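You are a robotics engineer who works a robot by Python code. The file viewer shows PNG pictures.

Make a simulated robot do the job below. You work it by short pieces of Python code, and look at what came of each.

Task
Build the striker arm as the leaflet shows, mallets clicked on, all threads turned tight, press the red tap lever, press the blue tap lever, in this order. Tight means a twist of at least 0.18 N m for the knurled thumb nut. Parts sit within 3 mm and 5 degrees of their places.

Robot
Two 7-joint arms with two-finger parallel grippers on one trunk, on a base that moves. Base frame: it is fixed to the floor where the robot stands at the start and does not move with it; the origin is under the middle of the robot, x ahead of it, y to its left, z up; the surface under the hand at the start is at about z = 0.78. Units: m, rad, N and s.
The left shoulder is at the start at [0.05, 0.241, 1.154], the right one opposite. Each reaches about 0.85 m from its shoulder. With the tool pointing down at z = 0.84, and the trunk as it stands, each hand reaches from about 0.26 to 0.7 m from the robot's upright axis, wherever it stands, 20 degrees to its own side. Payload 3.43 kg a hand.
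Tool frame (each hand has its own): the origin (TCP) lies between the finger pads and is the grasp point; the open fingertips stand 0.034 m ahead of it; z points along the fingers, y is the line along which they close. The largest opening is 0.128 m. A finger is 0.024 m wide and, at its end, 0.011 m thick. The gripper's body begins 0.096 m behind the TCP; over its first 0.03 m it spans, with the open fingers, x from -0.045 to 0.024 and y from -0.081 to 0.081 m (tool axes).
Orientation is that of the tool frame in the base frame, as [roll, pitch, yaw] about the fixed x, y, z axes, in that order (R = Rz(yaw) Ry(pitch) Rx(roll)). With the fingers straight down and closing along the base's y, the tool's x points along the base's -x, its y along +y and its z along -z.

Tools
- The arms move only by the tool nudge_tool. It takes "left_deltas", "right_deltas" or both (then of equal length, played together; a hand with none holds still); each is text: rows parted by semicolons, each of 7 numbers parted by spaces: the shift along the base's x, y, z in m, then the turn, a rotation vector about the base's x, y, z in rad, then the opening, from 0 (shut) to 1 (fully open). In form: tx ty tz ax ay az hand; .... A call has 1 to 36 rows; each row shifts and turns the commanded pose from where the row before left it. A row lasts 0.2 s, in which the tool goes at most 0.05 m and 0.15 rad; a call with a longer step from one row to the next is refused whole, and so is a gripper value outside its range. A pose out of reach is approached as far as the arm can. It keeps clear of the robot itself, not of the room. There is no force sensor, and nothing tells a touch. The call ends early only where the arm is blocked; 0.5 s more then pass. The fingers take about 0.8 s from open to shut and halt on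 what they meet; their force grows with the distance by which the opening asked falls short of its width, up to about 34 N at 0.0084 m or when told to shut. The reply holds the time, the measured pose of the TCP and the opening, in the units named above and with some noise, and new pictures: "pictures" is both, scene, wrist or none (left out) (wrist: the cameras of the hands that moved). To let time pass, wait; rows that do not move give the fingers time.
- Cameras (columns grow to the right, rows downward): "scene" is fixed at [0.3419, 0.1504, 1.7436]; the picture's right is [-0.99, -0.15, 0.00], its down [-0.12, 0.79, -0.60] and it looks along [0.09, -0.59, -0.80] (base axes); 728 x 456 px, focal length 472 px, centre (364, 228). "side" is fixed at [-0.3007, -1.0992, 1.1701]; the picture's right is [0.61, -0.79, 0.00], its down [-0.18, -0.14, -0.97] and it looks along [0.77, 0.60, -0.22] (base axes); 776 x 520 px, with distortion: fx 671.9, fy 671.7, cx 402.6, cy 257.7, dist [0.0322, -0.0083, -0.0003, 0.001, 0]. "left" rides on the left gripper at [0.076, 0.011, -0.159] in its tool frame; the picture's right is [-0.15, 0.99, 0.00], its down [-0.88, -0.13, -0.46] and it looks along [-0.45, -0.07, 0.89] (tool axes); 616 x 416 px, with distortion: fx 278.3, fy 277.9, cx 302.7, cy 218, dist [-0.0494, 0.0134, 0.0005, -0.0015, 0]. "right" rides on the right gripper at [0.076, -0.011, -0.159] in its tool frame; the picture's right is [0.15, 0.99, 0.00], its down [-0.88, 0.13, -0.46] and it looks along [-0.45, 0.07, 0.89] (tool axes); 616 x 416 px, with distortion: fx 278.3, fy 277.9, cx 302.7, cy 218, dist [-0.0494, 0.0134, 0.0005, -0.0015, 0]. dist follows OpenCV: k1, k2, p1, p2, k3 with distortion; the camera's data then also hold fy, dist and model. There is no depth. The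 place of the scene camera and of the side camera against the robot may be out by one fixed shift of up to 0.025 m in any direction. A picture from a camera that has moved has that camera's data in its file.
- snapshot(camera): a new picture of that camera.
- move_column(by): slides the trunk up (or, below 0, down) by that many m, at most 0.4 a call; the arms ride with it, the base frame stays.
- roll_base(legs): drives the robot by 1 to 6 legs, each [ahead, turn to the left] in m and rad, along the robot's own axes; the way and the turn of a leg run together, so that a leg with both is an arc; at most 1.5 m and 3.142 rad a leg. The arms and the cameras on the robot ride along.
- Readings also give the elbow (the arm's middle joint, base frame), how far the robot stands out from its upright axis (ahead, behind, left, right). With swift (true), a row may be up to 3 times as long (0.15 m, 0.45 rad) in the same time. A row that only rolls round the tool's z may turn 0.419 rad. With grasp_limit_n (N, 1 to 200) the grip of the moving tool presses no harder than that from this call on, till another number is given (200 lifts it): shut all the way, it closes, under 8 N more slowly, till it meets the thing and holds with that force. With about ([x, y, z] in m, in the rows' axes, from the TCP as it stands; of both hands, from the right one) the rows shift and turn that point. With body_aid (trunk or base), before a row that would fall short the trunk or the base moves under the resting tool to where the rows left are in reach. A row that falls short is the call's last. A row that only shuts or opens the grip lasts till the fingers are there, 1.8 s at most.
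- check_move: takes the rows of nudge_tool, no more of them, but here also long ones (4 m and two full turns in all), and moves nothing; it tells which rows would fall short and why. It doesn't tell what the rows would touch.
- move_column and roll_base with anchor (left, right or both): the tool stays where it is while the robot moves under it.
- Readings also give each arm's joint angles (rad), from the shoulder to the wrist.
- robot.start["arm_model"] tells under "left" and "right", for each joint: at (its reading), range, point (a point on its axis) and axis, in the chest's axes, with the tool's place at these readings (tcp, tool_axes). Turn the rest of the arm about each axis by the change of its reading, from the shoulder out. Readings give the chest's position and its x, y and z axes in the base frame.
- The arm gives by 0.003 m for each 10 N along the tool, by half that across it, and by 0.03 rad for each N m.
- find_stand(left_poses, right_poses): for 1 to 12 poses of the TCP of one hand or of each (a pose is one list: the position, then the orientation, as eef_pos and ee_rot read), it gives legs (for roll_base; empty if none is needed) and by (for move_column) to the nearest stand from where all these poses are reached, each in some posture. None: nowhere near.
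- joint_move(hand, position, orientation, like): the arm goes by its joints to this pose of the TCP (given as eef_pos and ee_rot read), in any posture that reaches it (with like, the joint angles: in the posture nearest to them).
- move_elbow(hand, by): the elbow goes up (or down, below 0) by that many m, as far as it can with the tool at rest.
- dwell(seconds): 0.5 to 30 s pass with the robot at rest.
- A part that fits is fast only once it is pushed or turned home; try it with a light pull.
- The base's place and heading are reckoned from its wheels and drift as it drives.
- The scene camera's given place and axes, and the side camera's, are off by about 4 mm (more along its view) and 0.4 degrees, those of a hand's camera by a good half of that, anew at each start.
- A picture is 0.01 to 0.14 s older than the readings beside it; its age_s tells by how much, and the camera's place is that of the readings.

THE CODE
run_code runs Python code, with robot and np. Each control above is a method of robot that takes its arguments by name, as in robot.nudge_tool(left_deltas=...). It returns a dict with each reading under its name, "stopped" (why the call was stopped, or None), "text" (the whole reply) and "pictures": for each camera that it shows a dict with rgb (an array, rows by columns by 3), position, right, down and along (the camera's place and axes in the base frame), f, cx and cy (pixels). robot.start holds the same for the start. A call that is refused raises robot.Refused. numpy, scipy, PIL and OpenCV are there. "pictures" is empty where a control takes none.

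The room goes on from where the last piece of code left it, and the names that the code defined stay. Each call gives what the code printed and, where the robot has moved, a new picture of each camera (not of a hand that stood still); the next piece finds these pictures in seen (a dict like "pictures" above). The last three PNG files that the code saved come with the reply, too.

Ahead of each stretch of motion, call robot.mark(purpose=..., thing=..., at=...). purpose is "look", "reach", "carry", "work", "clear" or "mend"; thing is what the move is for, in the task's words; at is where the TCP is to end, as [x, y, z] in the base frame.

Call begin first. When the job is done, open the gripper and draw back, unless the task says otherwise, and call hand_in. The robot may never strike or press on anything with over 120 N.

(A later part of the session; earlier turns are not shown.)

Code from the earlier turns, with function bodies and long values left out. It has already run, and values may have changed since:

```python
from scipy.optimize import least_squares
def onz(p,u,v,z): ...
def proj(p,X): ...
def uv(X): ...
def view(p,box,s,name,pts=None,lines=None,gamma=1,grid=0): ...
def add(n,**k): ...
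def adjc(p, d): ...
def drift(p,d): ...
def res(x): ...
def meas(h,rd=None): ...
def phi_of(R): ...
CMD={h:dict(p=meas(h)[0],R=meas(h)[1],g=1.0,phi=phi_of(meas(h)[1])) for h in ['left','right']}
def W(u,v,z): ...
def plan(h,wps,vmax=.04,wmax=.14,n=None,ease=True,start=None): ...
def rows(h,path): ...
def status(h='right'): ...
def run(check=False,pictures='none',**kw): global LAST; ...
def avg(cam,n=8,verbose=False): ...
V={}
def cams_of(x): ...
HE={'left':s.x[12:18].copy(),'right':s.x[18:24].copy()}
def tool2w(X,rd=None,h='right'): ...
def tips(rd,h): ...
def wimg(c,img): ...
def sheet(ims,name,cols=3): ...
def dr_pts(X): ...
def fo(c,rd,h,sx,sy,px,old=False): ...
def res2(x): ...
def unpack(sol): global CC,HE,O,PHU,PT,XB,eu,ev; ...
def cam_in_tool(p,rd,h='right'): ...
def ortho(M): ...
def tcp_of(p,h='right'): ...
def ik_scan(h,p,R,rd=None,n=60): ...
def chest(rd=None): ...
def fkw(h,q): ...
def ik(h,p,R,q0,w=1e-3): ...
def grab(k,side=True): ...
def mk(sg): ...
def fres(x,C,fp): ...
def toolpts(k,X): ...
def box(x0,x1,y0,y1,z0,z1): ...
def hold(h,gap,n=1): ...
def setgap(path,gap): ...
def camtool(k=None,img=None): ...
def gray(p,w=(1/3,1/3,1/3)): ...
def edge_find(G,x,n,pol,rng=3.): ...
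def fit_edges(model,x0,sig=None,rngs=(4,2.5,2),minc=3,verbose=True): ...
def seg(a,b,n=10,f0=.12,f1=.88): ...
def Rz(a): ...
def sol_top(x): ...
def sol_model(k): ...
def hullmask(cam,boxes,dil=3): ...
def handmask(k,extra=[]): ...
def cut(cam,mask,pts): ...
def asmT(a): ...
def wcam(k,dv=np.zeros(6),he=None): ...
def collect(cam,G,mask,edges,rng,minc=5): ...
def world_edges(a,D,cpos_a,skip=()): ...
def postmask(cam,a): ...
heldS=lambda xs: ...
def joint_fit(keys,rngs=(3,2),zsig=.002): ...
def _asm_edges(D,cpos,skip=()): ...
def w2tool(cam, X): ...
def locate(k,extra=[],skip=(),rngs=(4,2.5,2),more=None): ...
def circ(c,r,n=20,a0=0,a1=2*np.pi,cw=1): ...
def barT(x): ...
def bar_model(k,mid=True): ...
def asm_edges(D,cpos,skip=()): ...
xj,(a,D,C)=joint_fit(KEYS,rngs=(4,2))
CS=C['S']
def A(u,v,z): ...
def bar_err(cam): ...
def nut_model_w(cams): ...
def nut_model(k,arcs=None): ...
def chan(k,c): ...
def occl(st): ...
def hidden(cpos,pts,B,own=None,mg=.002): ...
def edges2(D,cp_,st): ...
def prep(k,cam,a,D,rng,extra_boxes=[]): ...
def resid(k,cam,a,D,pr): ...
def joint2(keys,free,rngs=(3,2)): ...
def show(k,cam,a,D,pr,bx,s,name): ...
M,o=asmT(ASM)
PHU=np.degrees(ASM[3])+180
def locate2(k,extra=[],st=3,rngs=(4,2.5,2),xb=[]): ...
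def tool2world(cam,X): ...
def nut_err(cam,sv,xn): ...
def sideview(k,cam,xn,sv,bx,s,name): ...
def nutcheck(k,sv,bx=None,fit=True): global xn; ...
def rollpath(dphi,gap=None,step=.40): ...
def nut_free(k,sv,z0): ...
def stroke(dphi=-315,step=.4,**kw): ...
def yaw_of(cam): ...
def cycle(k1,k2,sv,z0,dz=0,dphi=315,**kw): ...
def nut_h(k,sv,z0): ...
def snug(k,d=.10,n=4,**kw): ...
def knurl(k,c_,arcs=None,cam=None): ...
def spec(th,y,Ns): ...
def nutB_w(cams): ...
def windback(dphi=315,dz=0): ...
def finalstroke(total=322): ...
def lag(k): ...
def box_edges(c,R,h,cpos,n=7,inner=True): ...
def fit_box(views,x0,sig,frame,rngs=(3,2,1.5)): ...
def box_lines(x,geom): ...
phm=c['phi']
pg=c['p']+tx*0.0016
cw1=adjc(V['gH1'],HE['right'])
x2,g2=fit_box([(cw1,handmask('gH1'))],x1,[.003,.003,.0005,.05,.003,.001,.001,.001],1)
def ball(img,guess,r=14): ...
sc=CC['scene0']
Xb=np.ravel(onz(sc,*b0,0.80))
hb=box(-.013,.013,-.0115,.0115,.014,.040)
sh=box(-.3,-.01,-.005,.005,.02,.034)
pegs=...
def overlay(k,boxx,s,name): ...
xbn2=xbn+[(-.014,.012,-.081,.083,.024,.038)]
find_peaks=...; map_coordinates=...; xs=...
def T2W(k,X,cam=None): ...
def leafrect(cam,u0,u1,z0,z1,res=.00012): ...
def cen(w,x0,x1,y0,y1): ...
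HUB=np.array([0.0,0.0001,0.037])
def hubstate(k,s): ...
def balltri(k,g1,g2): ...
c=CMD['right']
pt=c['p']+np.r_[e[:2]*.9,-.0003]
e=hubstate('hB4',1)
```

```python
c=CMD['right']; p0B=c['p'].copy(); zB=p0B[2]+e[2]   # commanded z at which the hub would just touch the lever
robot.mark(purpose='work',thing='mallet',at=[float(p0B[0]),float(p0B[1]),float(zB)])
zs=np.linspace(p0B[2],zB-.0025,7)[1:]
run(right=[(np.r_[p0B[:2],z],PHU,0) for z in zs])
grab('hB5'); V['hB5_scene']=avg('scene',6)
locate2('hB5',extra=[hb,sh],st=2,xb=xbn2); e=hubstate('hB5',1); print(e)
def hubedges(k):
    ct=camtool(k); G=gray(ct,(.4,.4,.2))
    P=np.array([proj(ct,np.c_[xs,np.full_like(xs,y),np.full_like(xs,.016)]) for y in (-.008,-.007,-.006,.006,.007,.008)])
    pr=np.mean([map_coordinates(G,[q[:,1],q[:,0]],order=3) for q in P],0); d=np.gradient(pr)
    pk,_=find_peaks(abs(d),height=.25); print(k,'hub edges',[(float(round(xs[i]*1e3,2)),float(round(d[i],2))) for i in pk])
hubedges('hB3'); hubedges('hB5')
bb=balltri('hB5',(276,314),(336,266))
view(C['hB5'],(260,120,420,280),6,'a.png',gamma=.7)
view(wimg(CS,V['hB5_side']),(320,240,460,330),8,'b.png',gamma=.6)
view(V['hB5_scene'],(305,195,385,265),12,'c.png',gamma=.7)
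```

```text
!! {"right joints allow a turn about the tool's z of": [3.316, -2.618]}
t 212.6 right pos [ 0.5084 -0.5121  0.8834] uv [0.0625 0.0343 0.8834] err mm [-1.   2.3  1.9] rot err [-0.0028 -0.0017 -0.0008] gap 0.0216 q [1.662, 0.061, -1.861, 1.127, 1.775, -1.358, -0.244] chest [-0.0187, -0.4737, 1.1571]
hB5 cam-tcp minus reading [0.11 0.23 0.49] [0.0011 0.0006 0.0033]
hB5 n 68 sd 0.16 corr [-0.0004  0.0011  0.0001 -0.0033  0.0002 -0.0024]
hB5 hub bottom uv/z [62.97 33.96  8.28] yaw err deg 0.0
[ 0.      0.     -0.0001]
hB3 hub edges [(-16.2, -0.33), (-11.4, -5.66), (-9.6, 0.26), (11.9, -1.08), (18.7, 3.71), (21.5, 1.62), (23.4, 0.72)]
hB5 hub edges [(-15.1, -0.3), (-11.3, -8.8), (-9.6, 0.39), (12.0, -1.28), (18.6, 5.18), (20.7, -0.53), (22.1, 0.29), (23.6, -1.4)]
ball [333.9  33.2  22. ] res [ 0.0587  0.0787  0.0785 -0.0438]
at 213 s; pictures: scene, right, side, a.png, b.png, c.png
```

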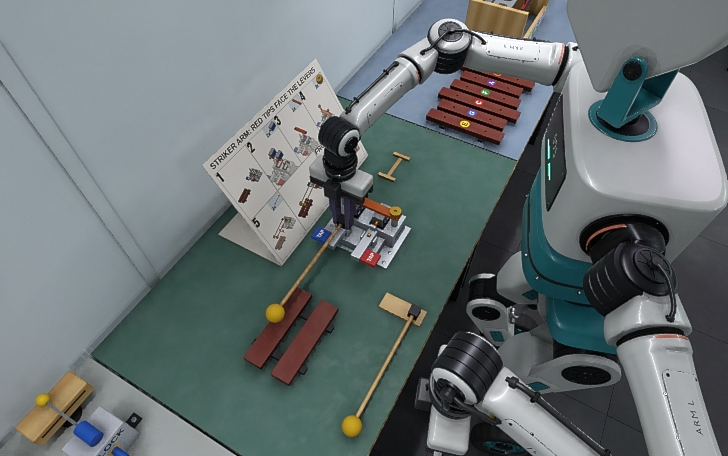

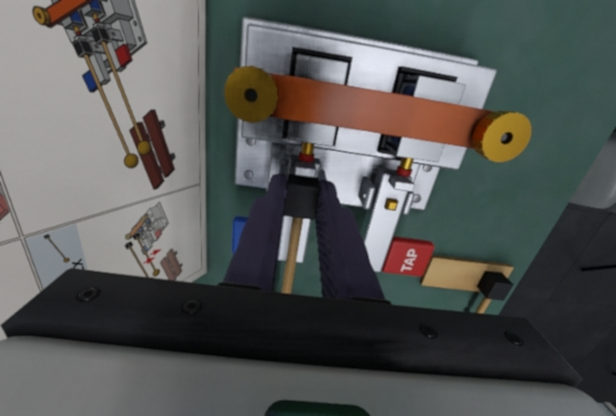

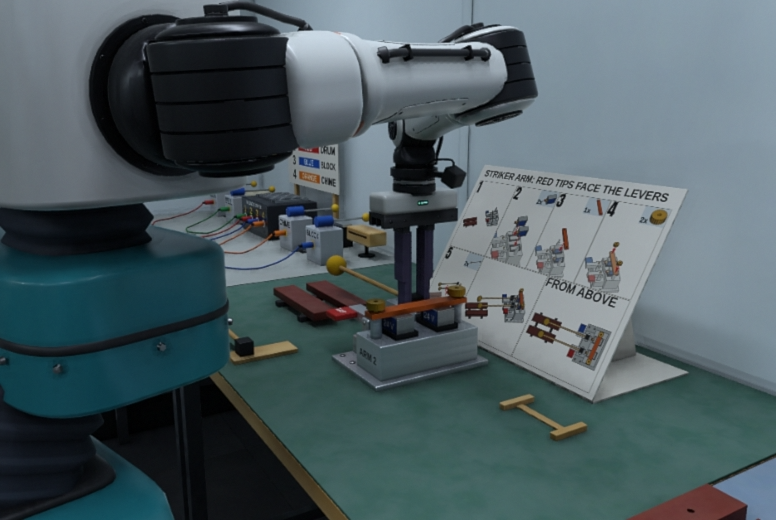

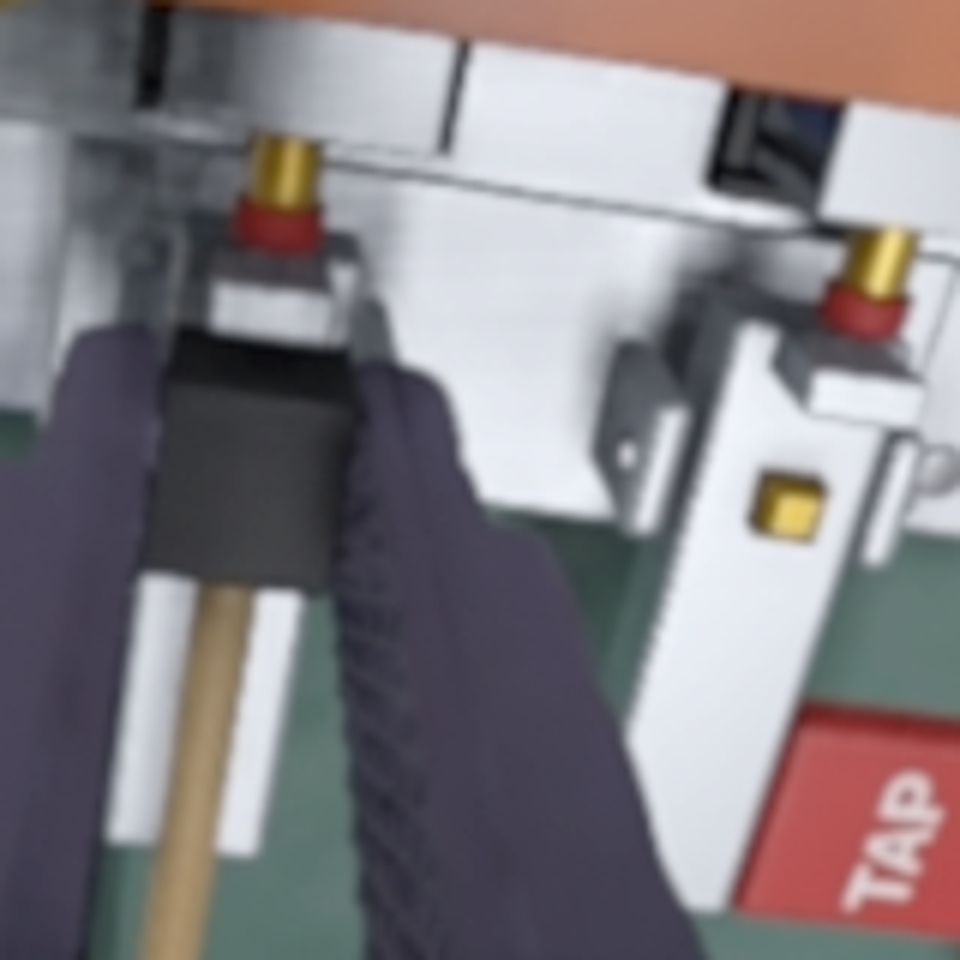

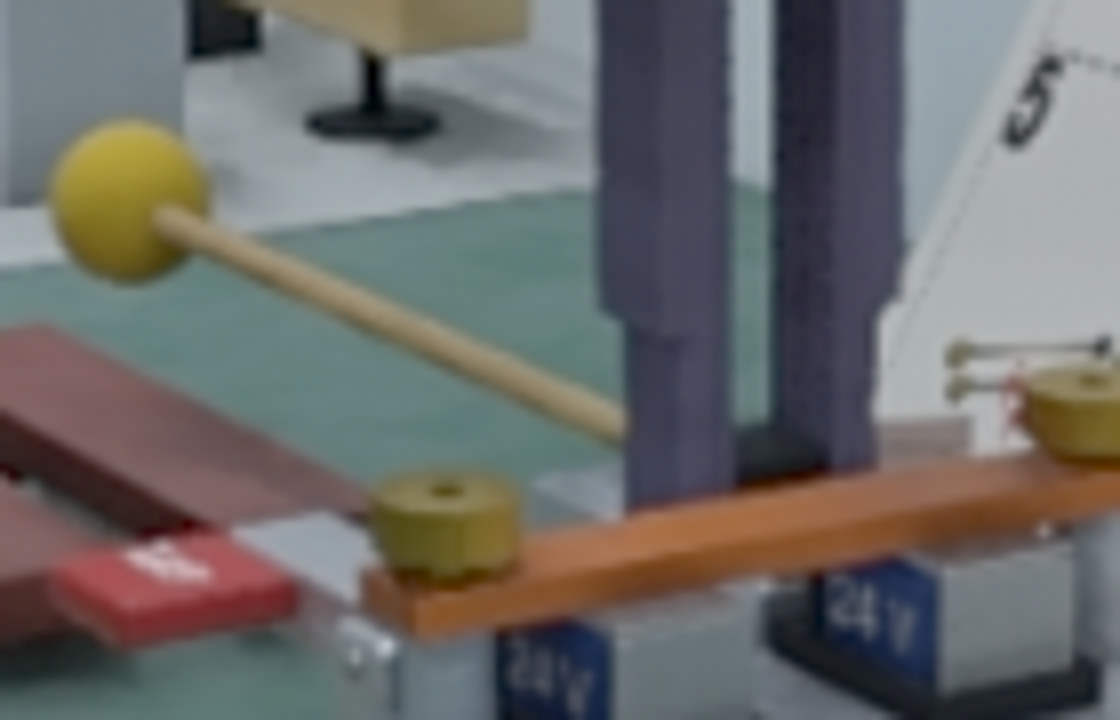

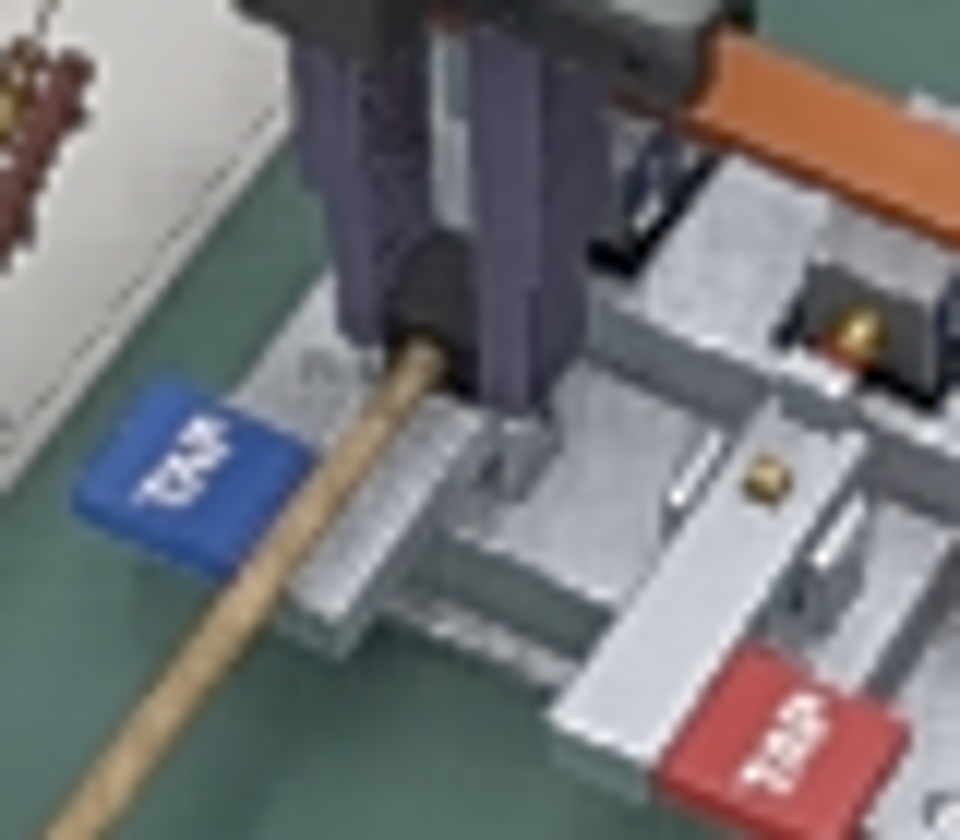

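```python
run(right=[(np.r_[p0B[:2],zB+d],PHU,0) for d in(-.0045,-.0065,-.008,-.008)])
grab('hB6',side=False); locate2('hB6',extra=[hb,sh],st=2,xb=xbn2); e=hubstate('hB6',1); hubedges('hB6')
run(right=[(np.r_[p0B[:2],zB+d],PHU,0) for d in(-.005,-.002,.0005,.0025)])
grab('hB7'); V['hB7_scene']=avg('scene',6); locate2('hB7',extra=[hb,sh],st=2,xb=xbn2); e=hubstate('hB7',1); hubedges('hB7')
bb=balltri('hB7',(276,314),(336,266))
view(C['hB7'],(260,120,420,280),6,'a.png',gamma=.7)
```

```text
!! {"right joints allow a turn about the tool's z of": [3.316, -2.618]}
t 213.4 right pos [ 0.5084 -0.5122  0.8834] uv [0.0624 0.0343 0.8834] err mm [-1.   2.2  7.4] rot err [-0.0011 -0.0002 -0.0009] gap 0.0216 q [1.658, 0.061, -1.857, 1.124, 1.773, -1.358, -0.248] chest [-0.0184, -0.4738, 1.1569]
hB6 cam-tcp minus reading [0.19 0.27 0.41] [ 0.001  -0.0007  0.0032]
hB6 n 68 sd 0.17 corr [-0.0004  0.0012  0.0003 -0.0039  0.0003 -0.0025]
hB6 hub bottom uv/z [62.97 33.97  8.34] yaw err deg -0.01
hB6 hub edges [(-15.1, -0.33), (-13.7, 0.26), (-11.4, -8.71), (-9.6, 0.38), (11.9, -1.17), (18.6, 4.89), (23.4, -1.19)]
!! {"right joints allow a turn about the tool's z of": [3.316, -2.618]}
t 214.4 right pos [ 0.5084 -0.5122  0.8834] uv [0.0624 0.0343 0.8834] err mm [-1.   2.2 -3.1] rot err [-0.0011 -0.0002 -0.0009] gap 0.0216 q [1.66, 0.066, -1.854, 1.134, 1.772, -1.36, -0.241] chest [-0.0173, -0.475, 1.1562]
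hB7 cam-tcp minus reading [0.2  0.28 0.4 ] [ 0.0011 -0.0001  0.0033]
hB7 n 68 sd 0.16 corr [-0.0004  0.0012  0.0003 -0.004   0.0003 -0.0024]
hB7 hub bottom uv/z [62.97 33.97  8.33] yaw err deg 0.0
hB7 hub edges [(-15.2, -0.34), (-11.4, -8.4), (-9.6, 0.38), (11.9, -1.19), (18.6, 4.84), (20.7, -0.36), (23.4, -1.11)]
ball [334.   33.3  21.9] res [ 0.0664  0.089   0.0888 -0.0496]
at 214 s; pictures: scene, side, a.png
```

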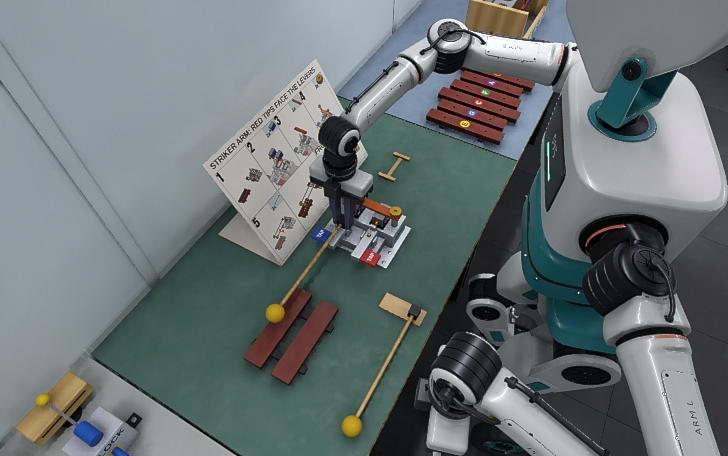

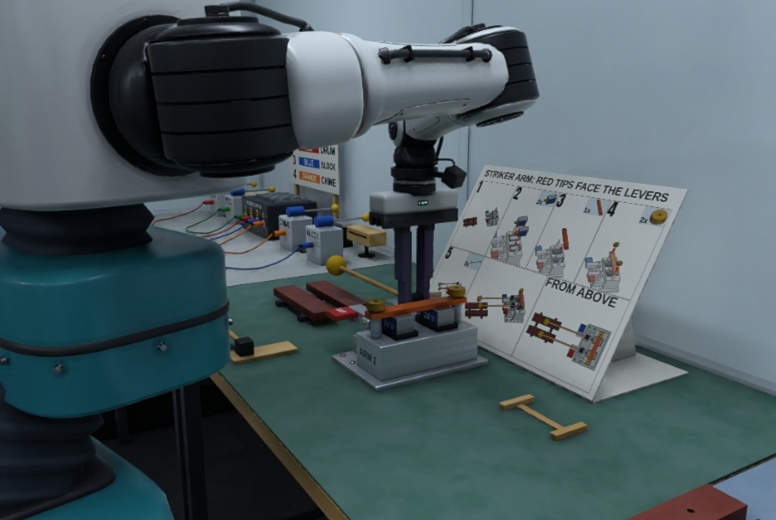

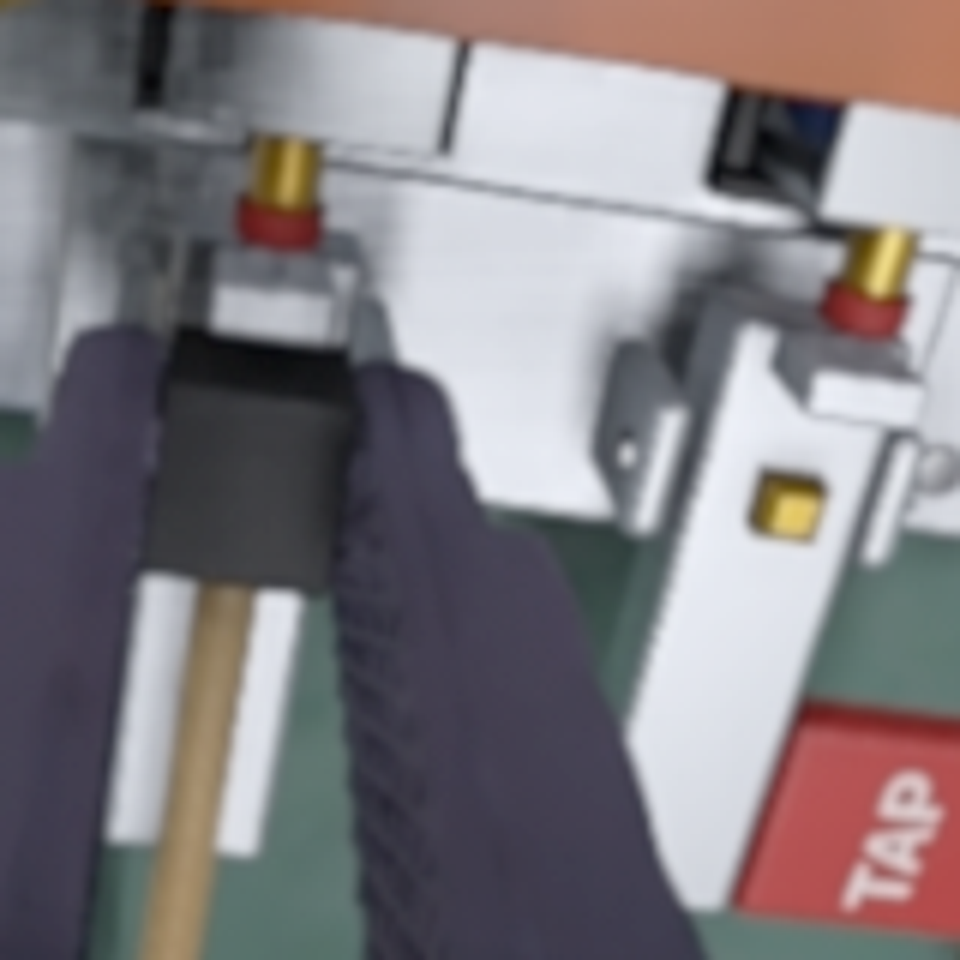

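```python
x0=np.r_[W(.1637,-.2016,.8085),1.2,0.009,.0237,.0218,.0214]
xa,ga=fit_box([(cw1,handmask('gH1'))],x0,[.003,.003,.0003,.05,.003,.0005,.0005,.0005],1)
print(xa,uv(xa[:3]),'hub2',uv(x2[:3]), 'diff',xa[:3]-x2[:3])
b1_,_=ball(V['hB7_scene'],(352,426)); Xb1=np.ravel(onz(sc,*b1_,0.80)); print('ball1',uv(Xb1),'ball2 was',uv(Xb))
pg1=pg+(xa[:3]-x2[:3])*[1,1,0]; ph1=phm+np.degrees(np.arctan2(*(Xb1-xa[:3])[1::-1])-np.arctan2(*(Xb-x2[:3])[1::-1])); print(pg1,ph1)
robot.mark(purpose='clear',thing='mallet',at=[float(p0B[0]),float(p0B[1]),0.92])
run(right=[(np.r_[p0B[:2],zB-.0005],PHU,0),(np.r_[p0B[:2],zB-.0005],PHU,.040/.128)])
hov1=np.r_[pg1[:2],.866]
p=setgap(plan('right',[(np.r_[p0B[:2],.912],PHU,.04),(W(.09,-.02,.932),PHU,.04),(W(.155,-.17,.905),ph1,.04),(hov1,ph1,.04)],vmax=.035),.040)
run(right=p,check=True)
for q in p: print(np.round(np.r_[uv(q[0])],4))
grab('hB8',side=True); V['hB8_scene']=avg('scene',6); bb=balltri('hB8',(276,314),(336,266))
view(V['hB8'],(240,120,420,280),6,'a.png',gamma=.7)
```

```text
box fit [(34, 0.11)]
[ 0.3234 -0.333   0.8085  1.2026  0.0076  0.0237  0.0213  0.0216] [ 0.163  -0.2028  0.8085] hub2 [ 0.163  -0.1486  0.8085] diff [-0.0505  0.0195  0.    ]
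ball1 [ 0.4334 -0.2021  0.8   ] ball2 was [ 0.4337 -0.1474  0.8   ]
[ 0.3239 -0.3352  0.825 ] 248.91102275355047
!! {"right joints allow a turn about the tool's z of": [3.316, -2.618]}
t 215.3 right pos [ 0.5076 -0.5121  0.8825] uv [0.0622 0.0336 0.8825] err mm [-1.8  2.3 -1. ] rot err [-0.0011 -0.0002 -0.0009] gap 0.0404 q [1.656, 0.065, -1.854, 1.129, 1.768, -1.36, -0.243] chest [-0.0178, -0.4753, 1.1564]
11 rows: every row is in reach
[0.0607 0.036  0.8969]
[0.0643 0.0293 0.9202]
[0.0794 0.001  0.9297]
[ 0.0943 -0.0289  0.9319]
[ 0.109  -0.059   0.9301]
[ 0.1232 -0.0892  0.9263]
[ 0.1367 -0.1194  0.9206]
[ 0.1486 -0.1497  0.9125]
[ 0.1571 -0.1787  0.8988]
[ 0.1602 -0.1945  0.8775]
[ 0.1611 -0.2015  0.866 ]
hB8 cam-tcp minus reading [ 0.25  0.78 -0.05] [ 0.0011 -0.0026  0.0025]
ball [334.   33.3  21.9] res [ 0.05    0.0671  0.0669 -0.0374]
at 215 s; pictures: scene, right, side, a.png
```

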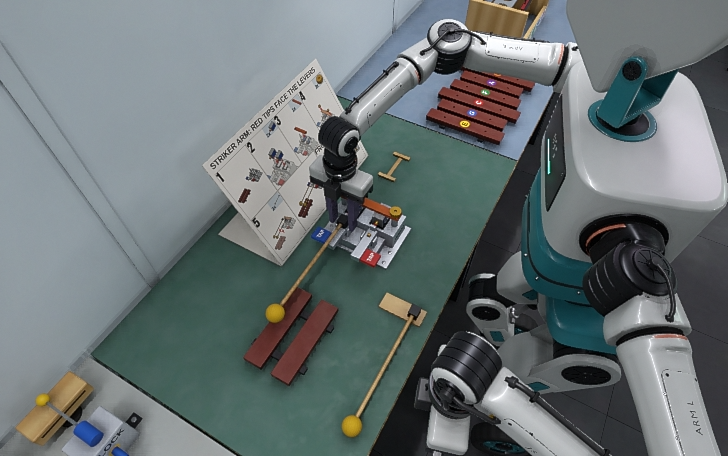

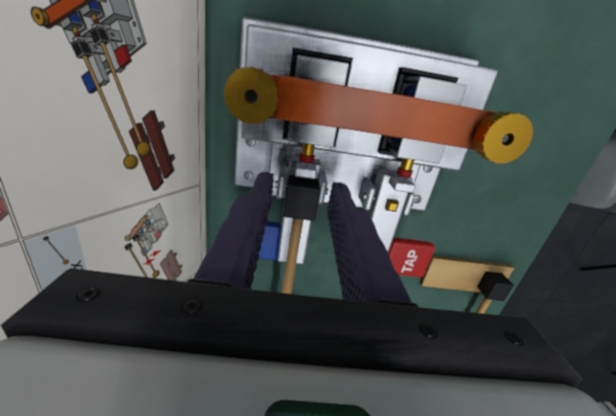

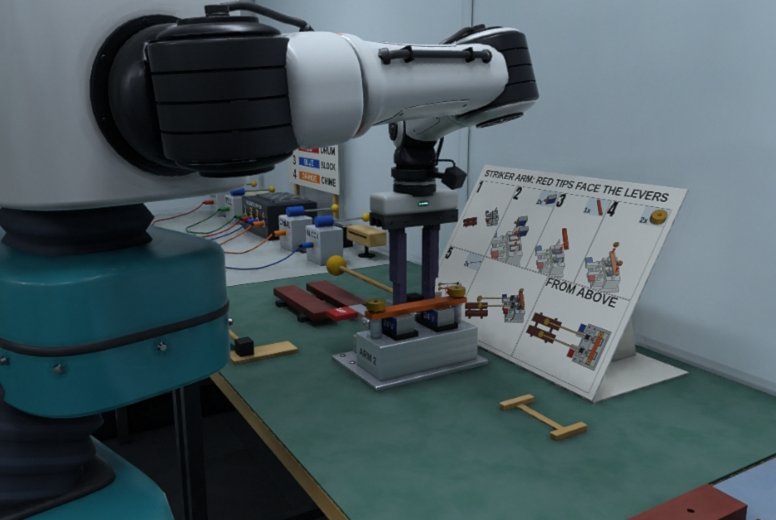

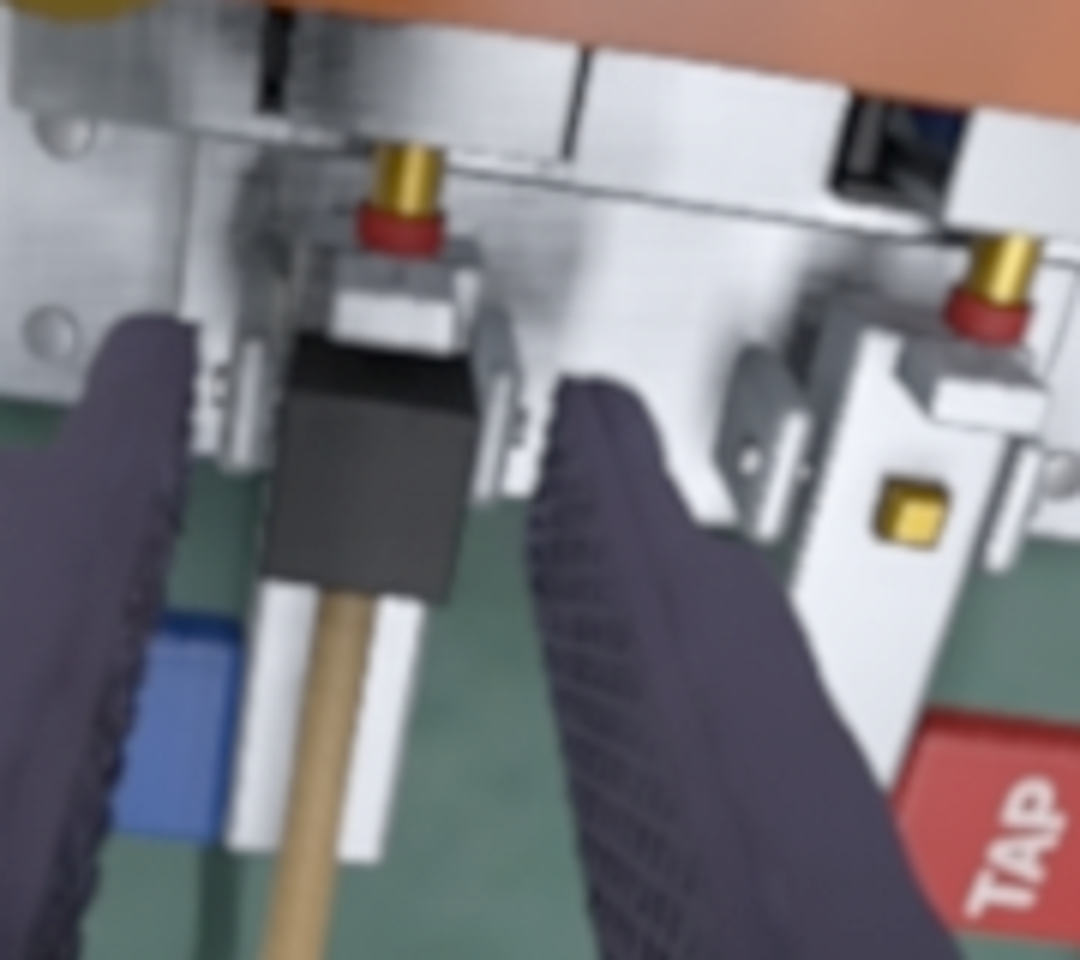

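```python
robot.mark(purpose='reach',thing='mallet',at=[float(v) for v in pg1])
p=setgap(plan('right',[(np.r_[p0B[:2],.914],PHU,.04),(W(.09,-.02,.934),PHU,.04),(W(.155,-.17,.905),ph1,.04),(hov1,ph1,.04)],vmax=.032),.040)
run(right=p)
grab('gI0')
cw=adjc(V['gI0'],HE['right']); t,R=tcp_of(V['gI0'])
xi,gi=fit_box([(cw,handmask('gI0'))],xa,[.003,.003,.0003,.05,.003,.0005,.0005,.0005],1)
print(xi,'tool',R.T@(xi[:3]-t))
view(cw,(245,135,385,235),8,'a.png',lines=box_lines(xi,gi),gamma=.6)
```

```text
!! {"right joints allow a turn about the tool's z of": [2.618, -3.316]}
t 218.8 right pos [ 0.3224 -0.3335  0.8673] uv [ 0.1621 -0.2035  0.8673] err mm [-1.5  1.7  1.3] rot err [-0.0011 -0.0002 -0.0011] gap 0.0404 q [1.489, -0.29, -1.676, 1.377, 1.506, -1.477, 0.398] chest [-0.0181, -0.4738, 1.1579]
gI0 cam-tcp minus reading [-0.04  0.94  0.25] [ 0.0023 -0.0031  0.0008]
  box fit [(34, 0.2)]
[ 0.3237 -0.3322  0.8085  1.2043  0.0076  0.024   0.0222  0.0216] tool [-0.0006 -0.0009  0.059 ]
at 219 s; pictures: scene, right, side, a.png
```

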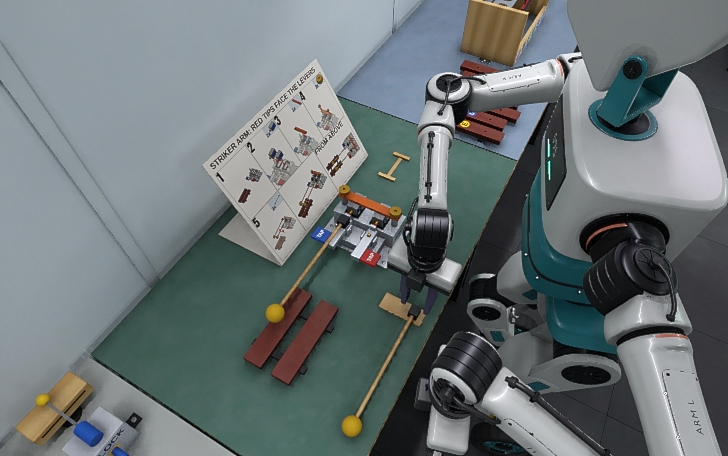

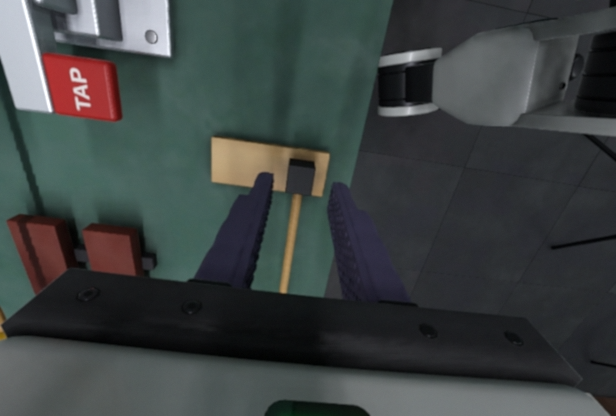

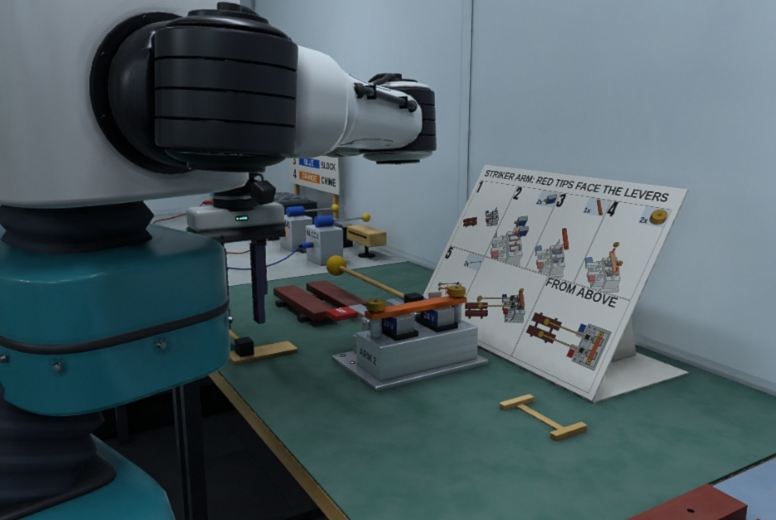

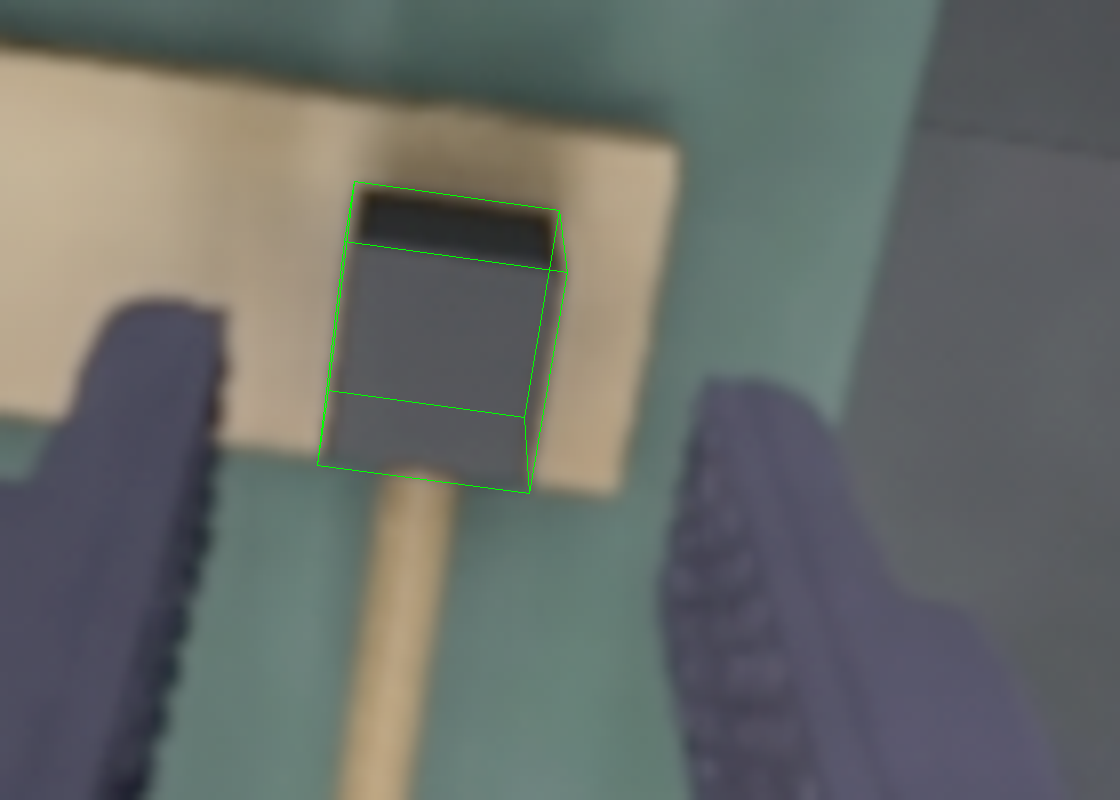

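```python
d=(xi[:3]-t); pg1=np.r_[hov1[:2]+d[:2]*.5,.825]
run(right=setgap(plan('right',[(pg1,ph1,.040)],vmax=.009),.040))
grab('gI1',side=False); cwi=adjc(V['gI1'],HE['right']); t,R=tcp_of(V['gI1'])
xj,gj=fit_box([(cwi,handmask('gI1'))],xi,[.003,.003,.0003,.05,.003,.0005,.0005,.0005],1); off=R.T@(xj[:3]-t); print(xj,'tool',off)
if np.abs(off[:2]).max()<.002:
    run(right=hold('right',0,1)); grab('gI2'); V['gI2_scene']=avg('scene',6); hubedges('gI2')
    view(V['gI2'],(245,150,385,310),6,'a.png',gamma=.5)
```

```text
!! {"right joints allow a turn about the tool's z of": [2.618, -3.316]}
t 220.7 right pos [ 0.324  -0.3336  0.8226] uv [ 0.1626 -0.202   0.8226] err mm [-0.6  1.4 -2.4] rot err [-0.0011 -0.0002  0.0009] gap 0.0404 q [1.41, -0.298, -1.742, 1.333, 1.447, -1.417, 0.379] chest [-0.0182, -0.4738, 1.1579]
gI1 cam-tcp minus reading [-0.   -0.34  2.83] [ 0.0011 -0.0019 -0.0002]
  box fit [(48, 0.22)]
[ 0.3238 -0.3336  0.8085  1.1976  0.0063  0.0242  0.0222  0.0216] tool [-0.0003  0.0003  0.0169]
!! {"right joints allow a turn about the tool's z of": [2.618, -3.316]}
t 221.7 right pos [ 0.324  -0.3337  0.8226] uv [ 0.1625 -0.202   0.8226] err mm [-0.6  1.3 -2.4] rot err [-0.0011 -0.0002 -0.0011] gap 0.0213 q [1.41, -0.298, -1.742, 1.335, 1.447, -1.417, 0.38] chest [-0.0182, -0.4737, 1.1579]
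gI2 cam-tcp minus reading [-0.04 -0.31  2.86] [ 0.0013 -0.0022  0.0016]
gI2 hub edges [(-11.5, -1.31), (12.2, -1.29), (19.0, 2.57), (21.6, 0.27), (23.5, 0.41)]
at 222 s; pictures: scene, right, side, a.png
```

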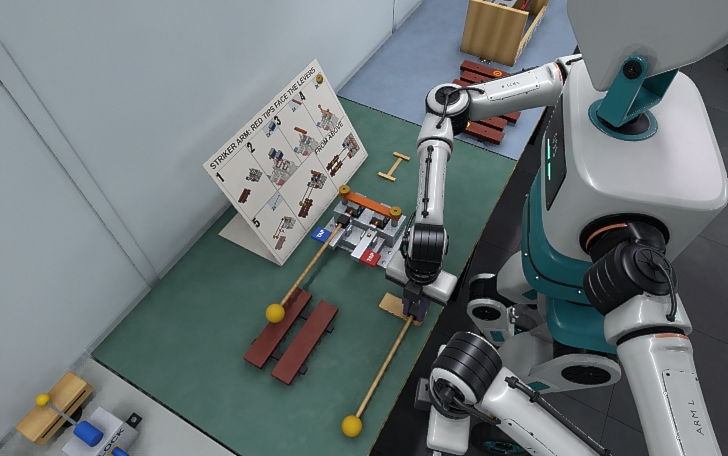

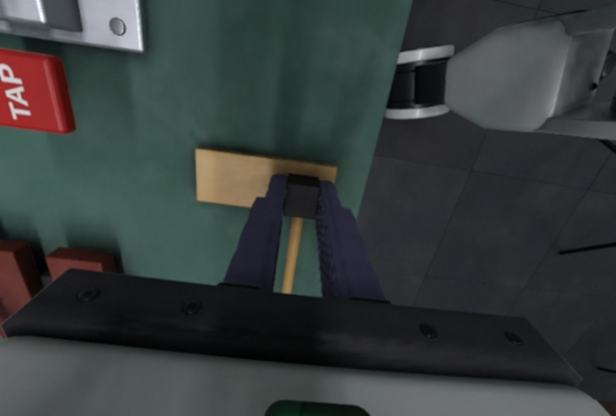

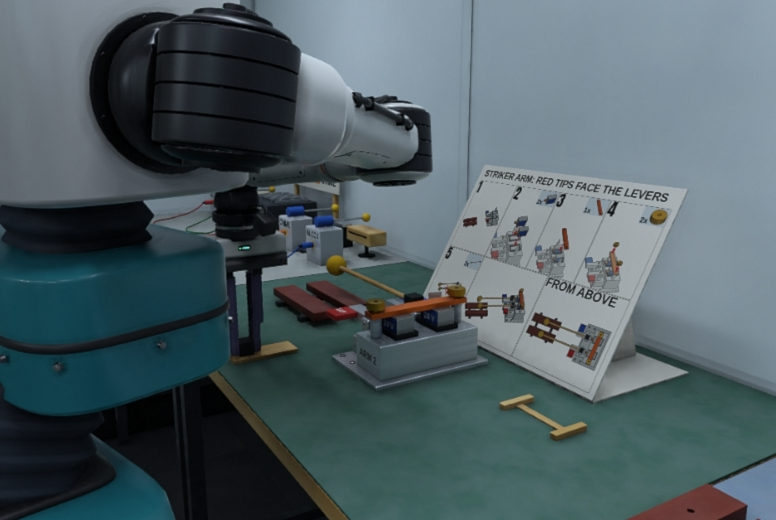

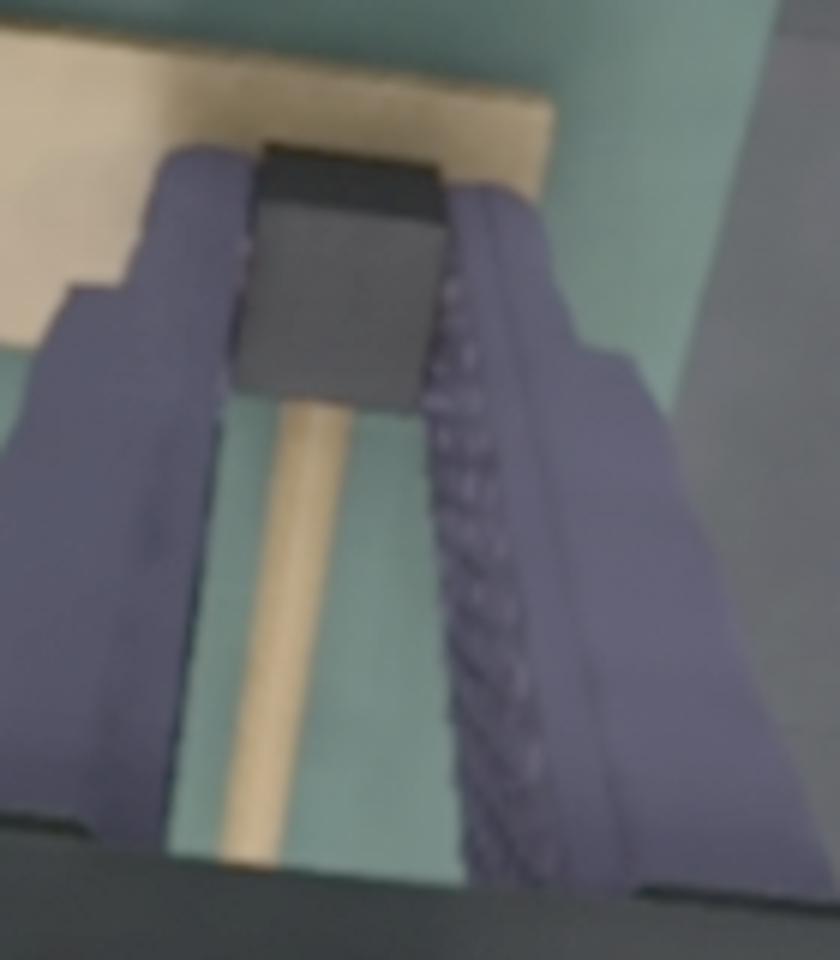

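```python
robot.mark(purpose='carry',thing='mallet',at=[float(v) for v in W(0.063,-0.034,0.884)])
hovA=W(0.063,-0.034,0.912)-np.array([.0008,.0012,0])
c=CMD['right']
p=setgap(plan('right',[(np.r_[c['p'][:2],.855],ph1,0),(W(0.145,-0.17,0.902),ph1,0),(W(0.10,-0.095,0.918),PHU,0),(hovA,PHU,0)],vmax=.027),0)
for q in p: print(np.round(np.r_[uv(q[0])],4))
run(right=p)
grab('hC'); V['hC_scene']=avg('scene',6); hubedges('hC')
hub2b=[(.050,.076,.022,.046,.008,.031),(.07,.33,.029,.039,.014,.025)]
locate2('hC',extra=[hb,sh],st=2,xb=xbn2+hub2b); e=hubstate('hC',-1); print(e)
overlay('hC',(150,15,450,235),4,'a.png')
view(wimg(CS,V['hC_side']),(280,230,460,330),7,'b.png',gamma=.6)
```

```text
[ 0.1615 -0.2009  0.8358]
[ 0.1615 -0.2008  0.8572]
[ 0.1564 -0.1911  0.8814]
[ 0.1472 -0.1739  0.8997]
[ 0.1347 -0.1521  0.9089]
[ 0.1212 -0.1295  0.9145]
[ 0.1072 -0.1067  0.9175]
[ 0.0931 -0.0839  0.9179]
[ 0.0788 -0.0612  0.9165]
[ 0.0673 -0.0432  0.9139]
[ 0.0616 -0.0343  0.912 ]
!! {"right joints allow a turn about the tool's z of": [2.967, -2.967]}
t 224.3 right pos [ 0.4439 -0.4873  0.9125] uv [ 0.0624 -0.0348  0.9125] err mm [-0.1  0.9  0.5] rot err [-0.0021  0.0002  0.0011] gap 0.0213 q [1.541, 0.133, -1.573, 1.426, 1.541, -1.562, 0.017] chest [-0.018, -0.4749, 1.161]
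hC cam-tcp minus reading [-0.16 -0.27 -1.07] [ 0.0022 -0.001   0.0018]
hC hub edges [(-11.3, -4.02), (12.0, -0.86), (19.0, 5.37), (21.1, -0.79), (23.5, -1.0)]
hC n 55 sd 0.23 corr [-0.0003  0.0011  0.0008 -0.0027  0.0009 -0.0015]
hC hub bottom uv/z [ 62.51 -35.41  36.54] yaw err deg 0.08
[ 0.0015 -0.0001 -0.0283]
at 224 s; pictures: scene, right, side, a.png, b.png
```

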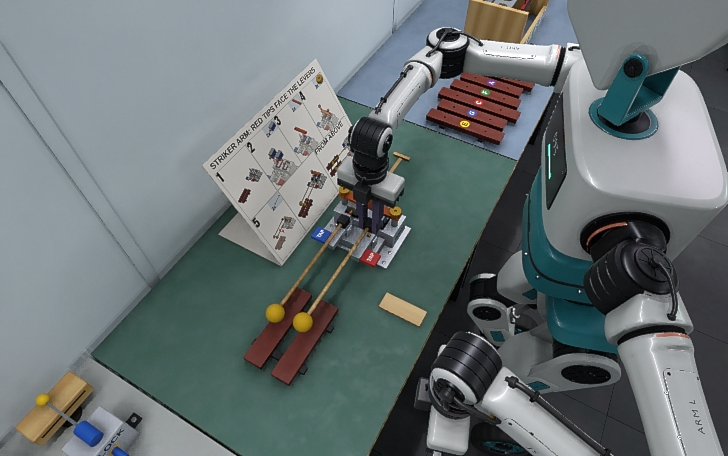

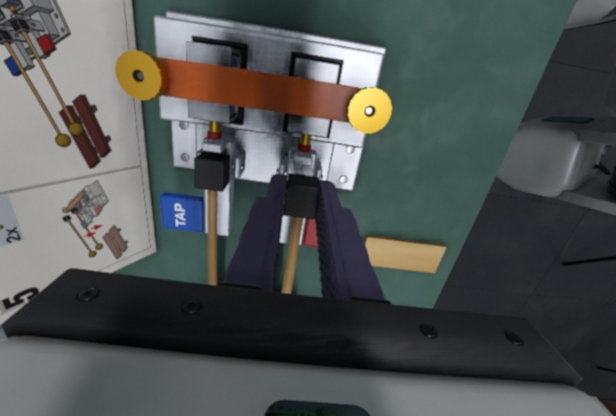

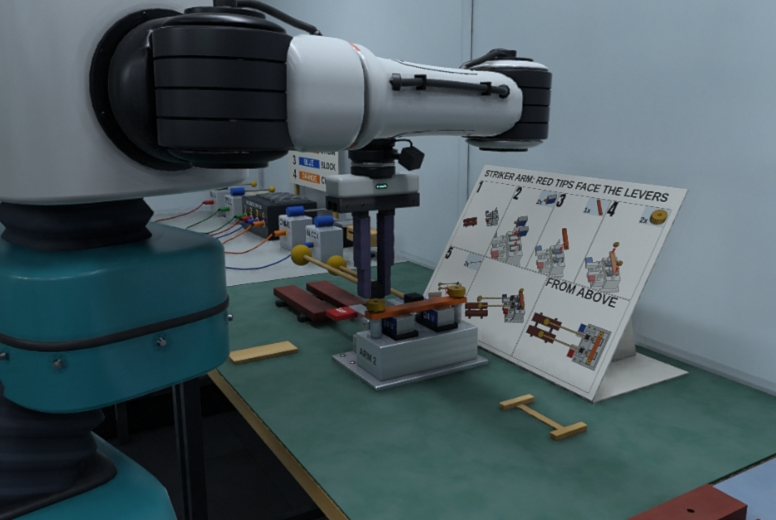

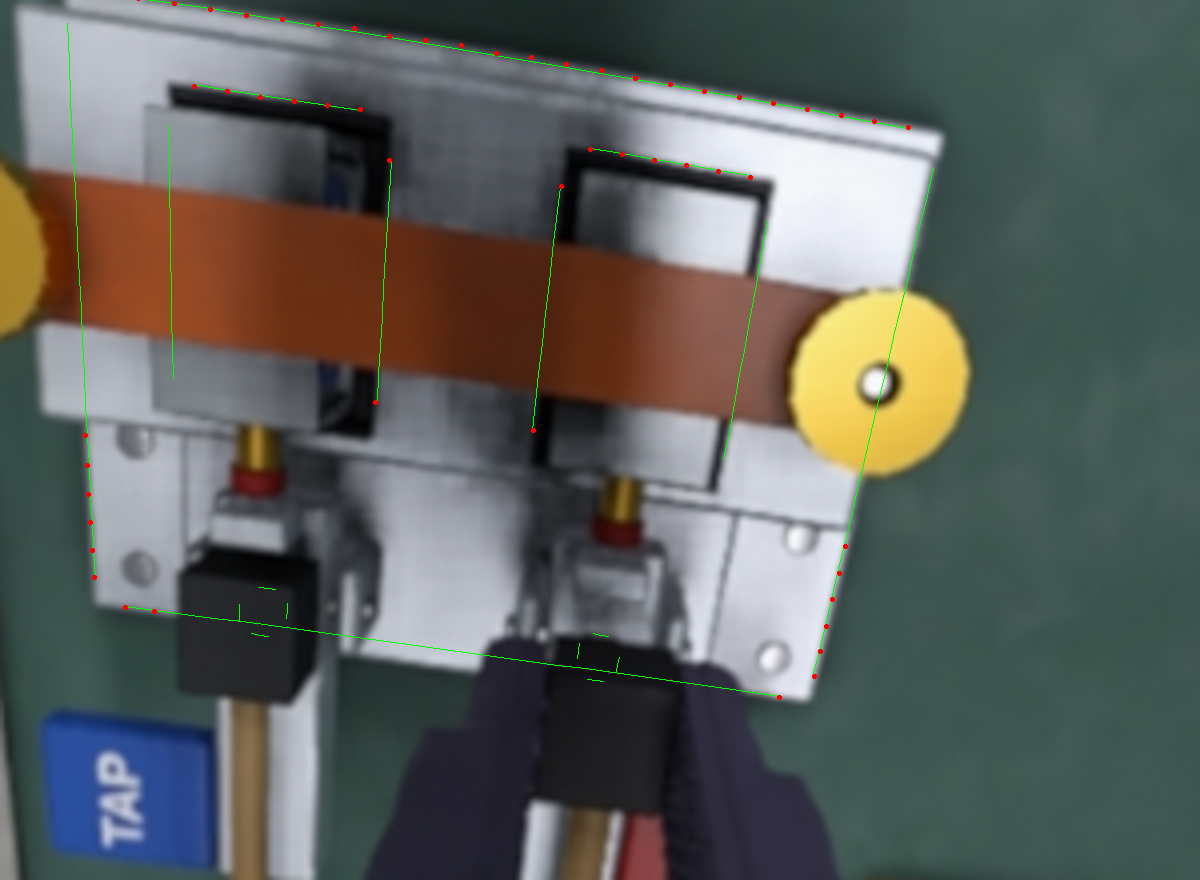

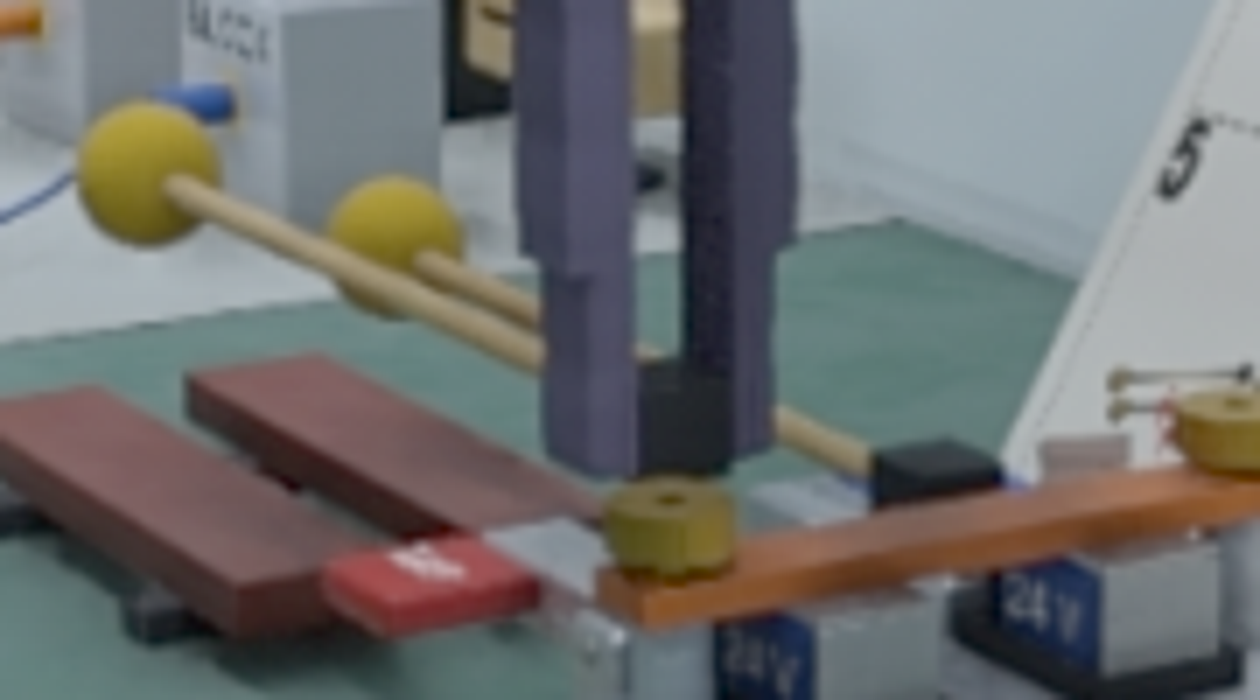

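```python
HUB=np.array([.0003,.0001,.037]); e=hubstate('hC',-1); bb=balltri('hC',(302,322),(301,255))
c=CMD['right']; pt=c['p']+np.r_[e[:2]*1.1,e[2]+.0078]
run(right=setgap(plan('right',[(np.r_[pt[:2],c['p'][2]-.009],PHU,0),(pt,PHU,0)],vmax=.007),0))
grab('hC2',side=False)
locate2('hC2',extra=[hb,sh],st=2,xb=xbn2+hub2b); e=hubstate('hC2',-1); print(e)
view(C['hC2'],(180,120,360,280),6,'a.png',lines=[np.array(p_) for p_ in pegs],gamma=.7)
```

```text
hC hub bottom uv/z [ 62.21 -35.41  36.55] yaw err deg 0.08
ball [333.2 -36.4  50.9] res [ 0.2443  0.2982  0.318  -0.1597]
!! {"right joints allow a turn about the tool's z of": [2.967, -2.967]}
t 225.7 right pos [ 0.4452 -0.4877  0.8916] uv [ 0.0625 -0.0334  0.8916] err mm [-0.6  0.3  0.1] rot err [-0.0021  0.0002  0.0011] gap 0.0213 q [1.506, 0.126, -1.592, 1.412, 1.51, -1.534, 0.01] chest [-0.018, -0.4749, 1.161]
hC2 cam-tcp minus reading [-0.34  1.85 -0.37] [ 0.0007 -0.002  -0.0003]
hC2 n 54 sd 0.22 corr [ 0.0001  0.0004  0.0006 -0.0043  0.0007  0.0001]
hC2 hub bottom uv/z [ 63.36 -34.28  16.03] yaw err deg 0.05
[ 0.0001 -0.0004 -0.0078]
at 226 s; pictures: scene, right, side, a.png
```

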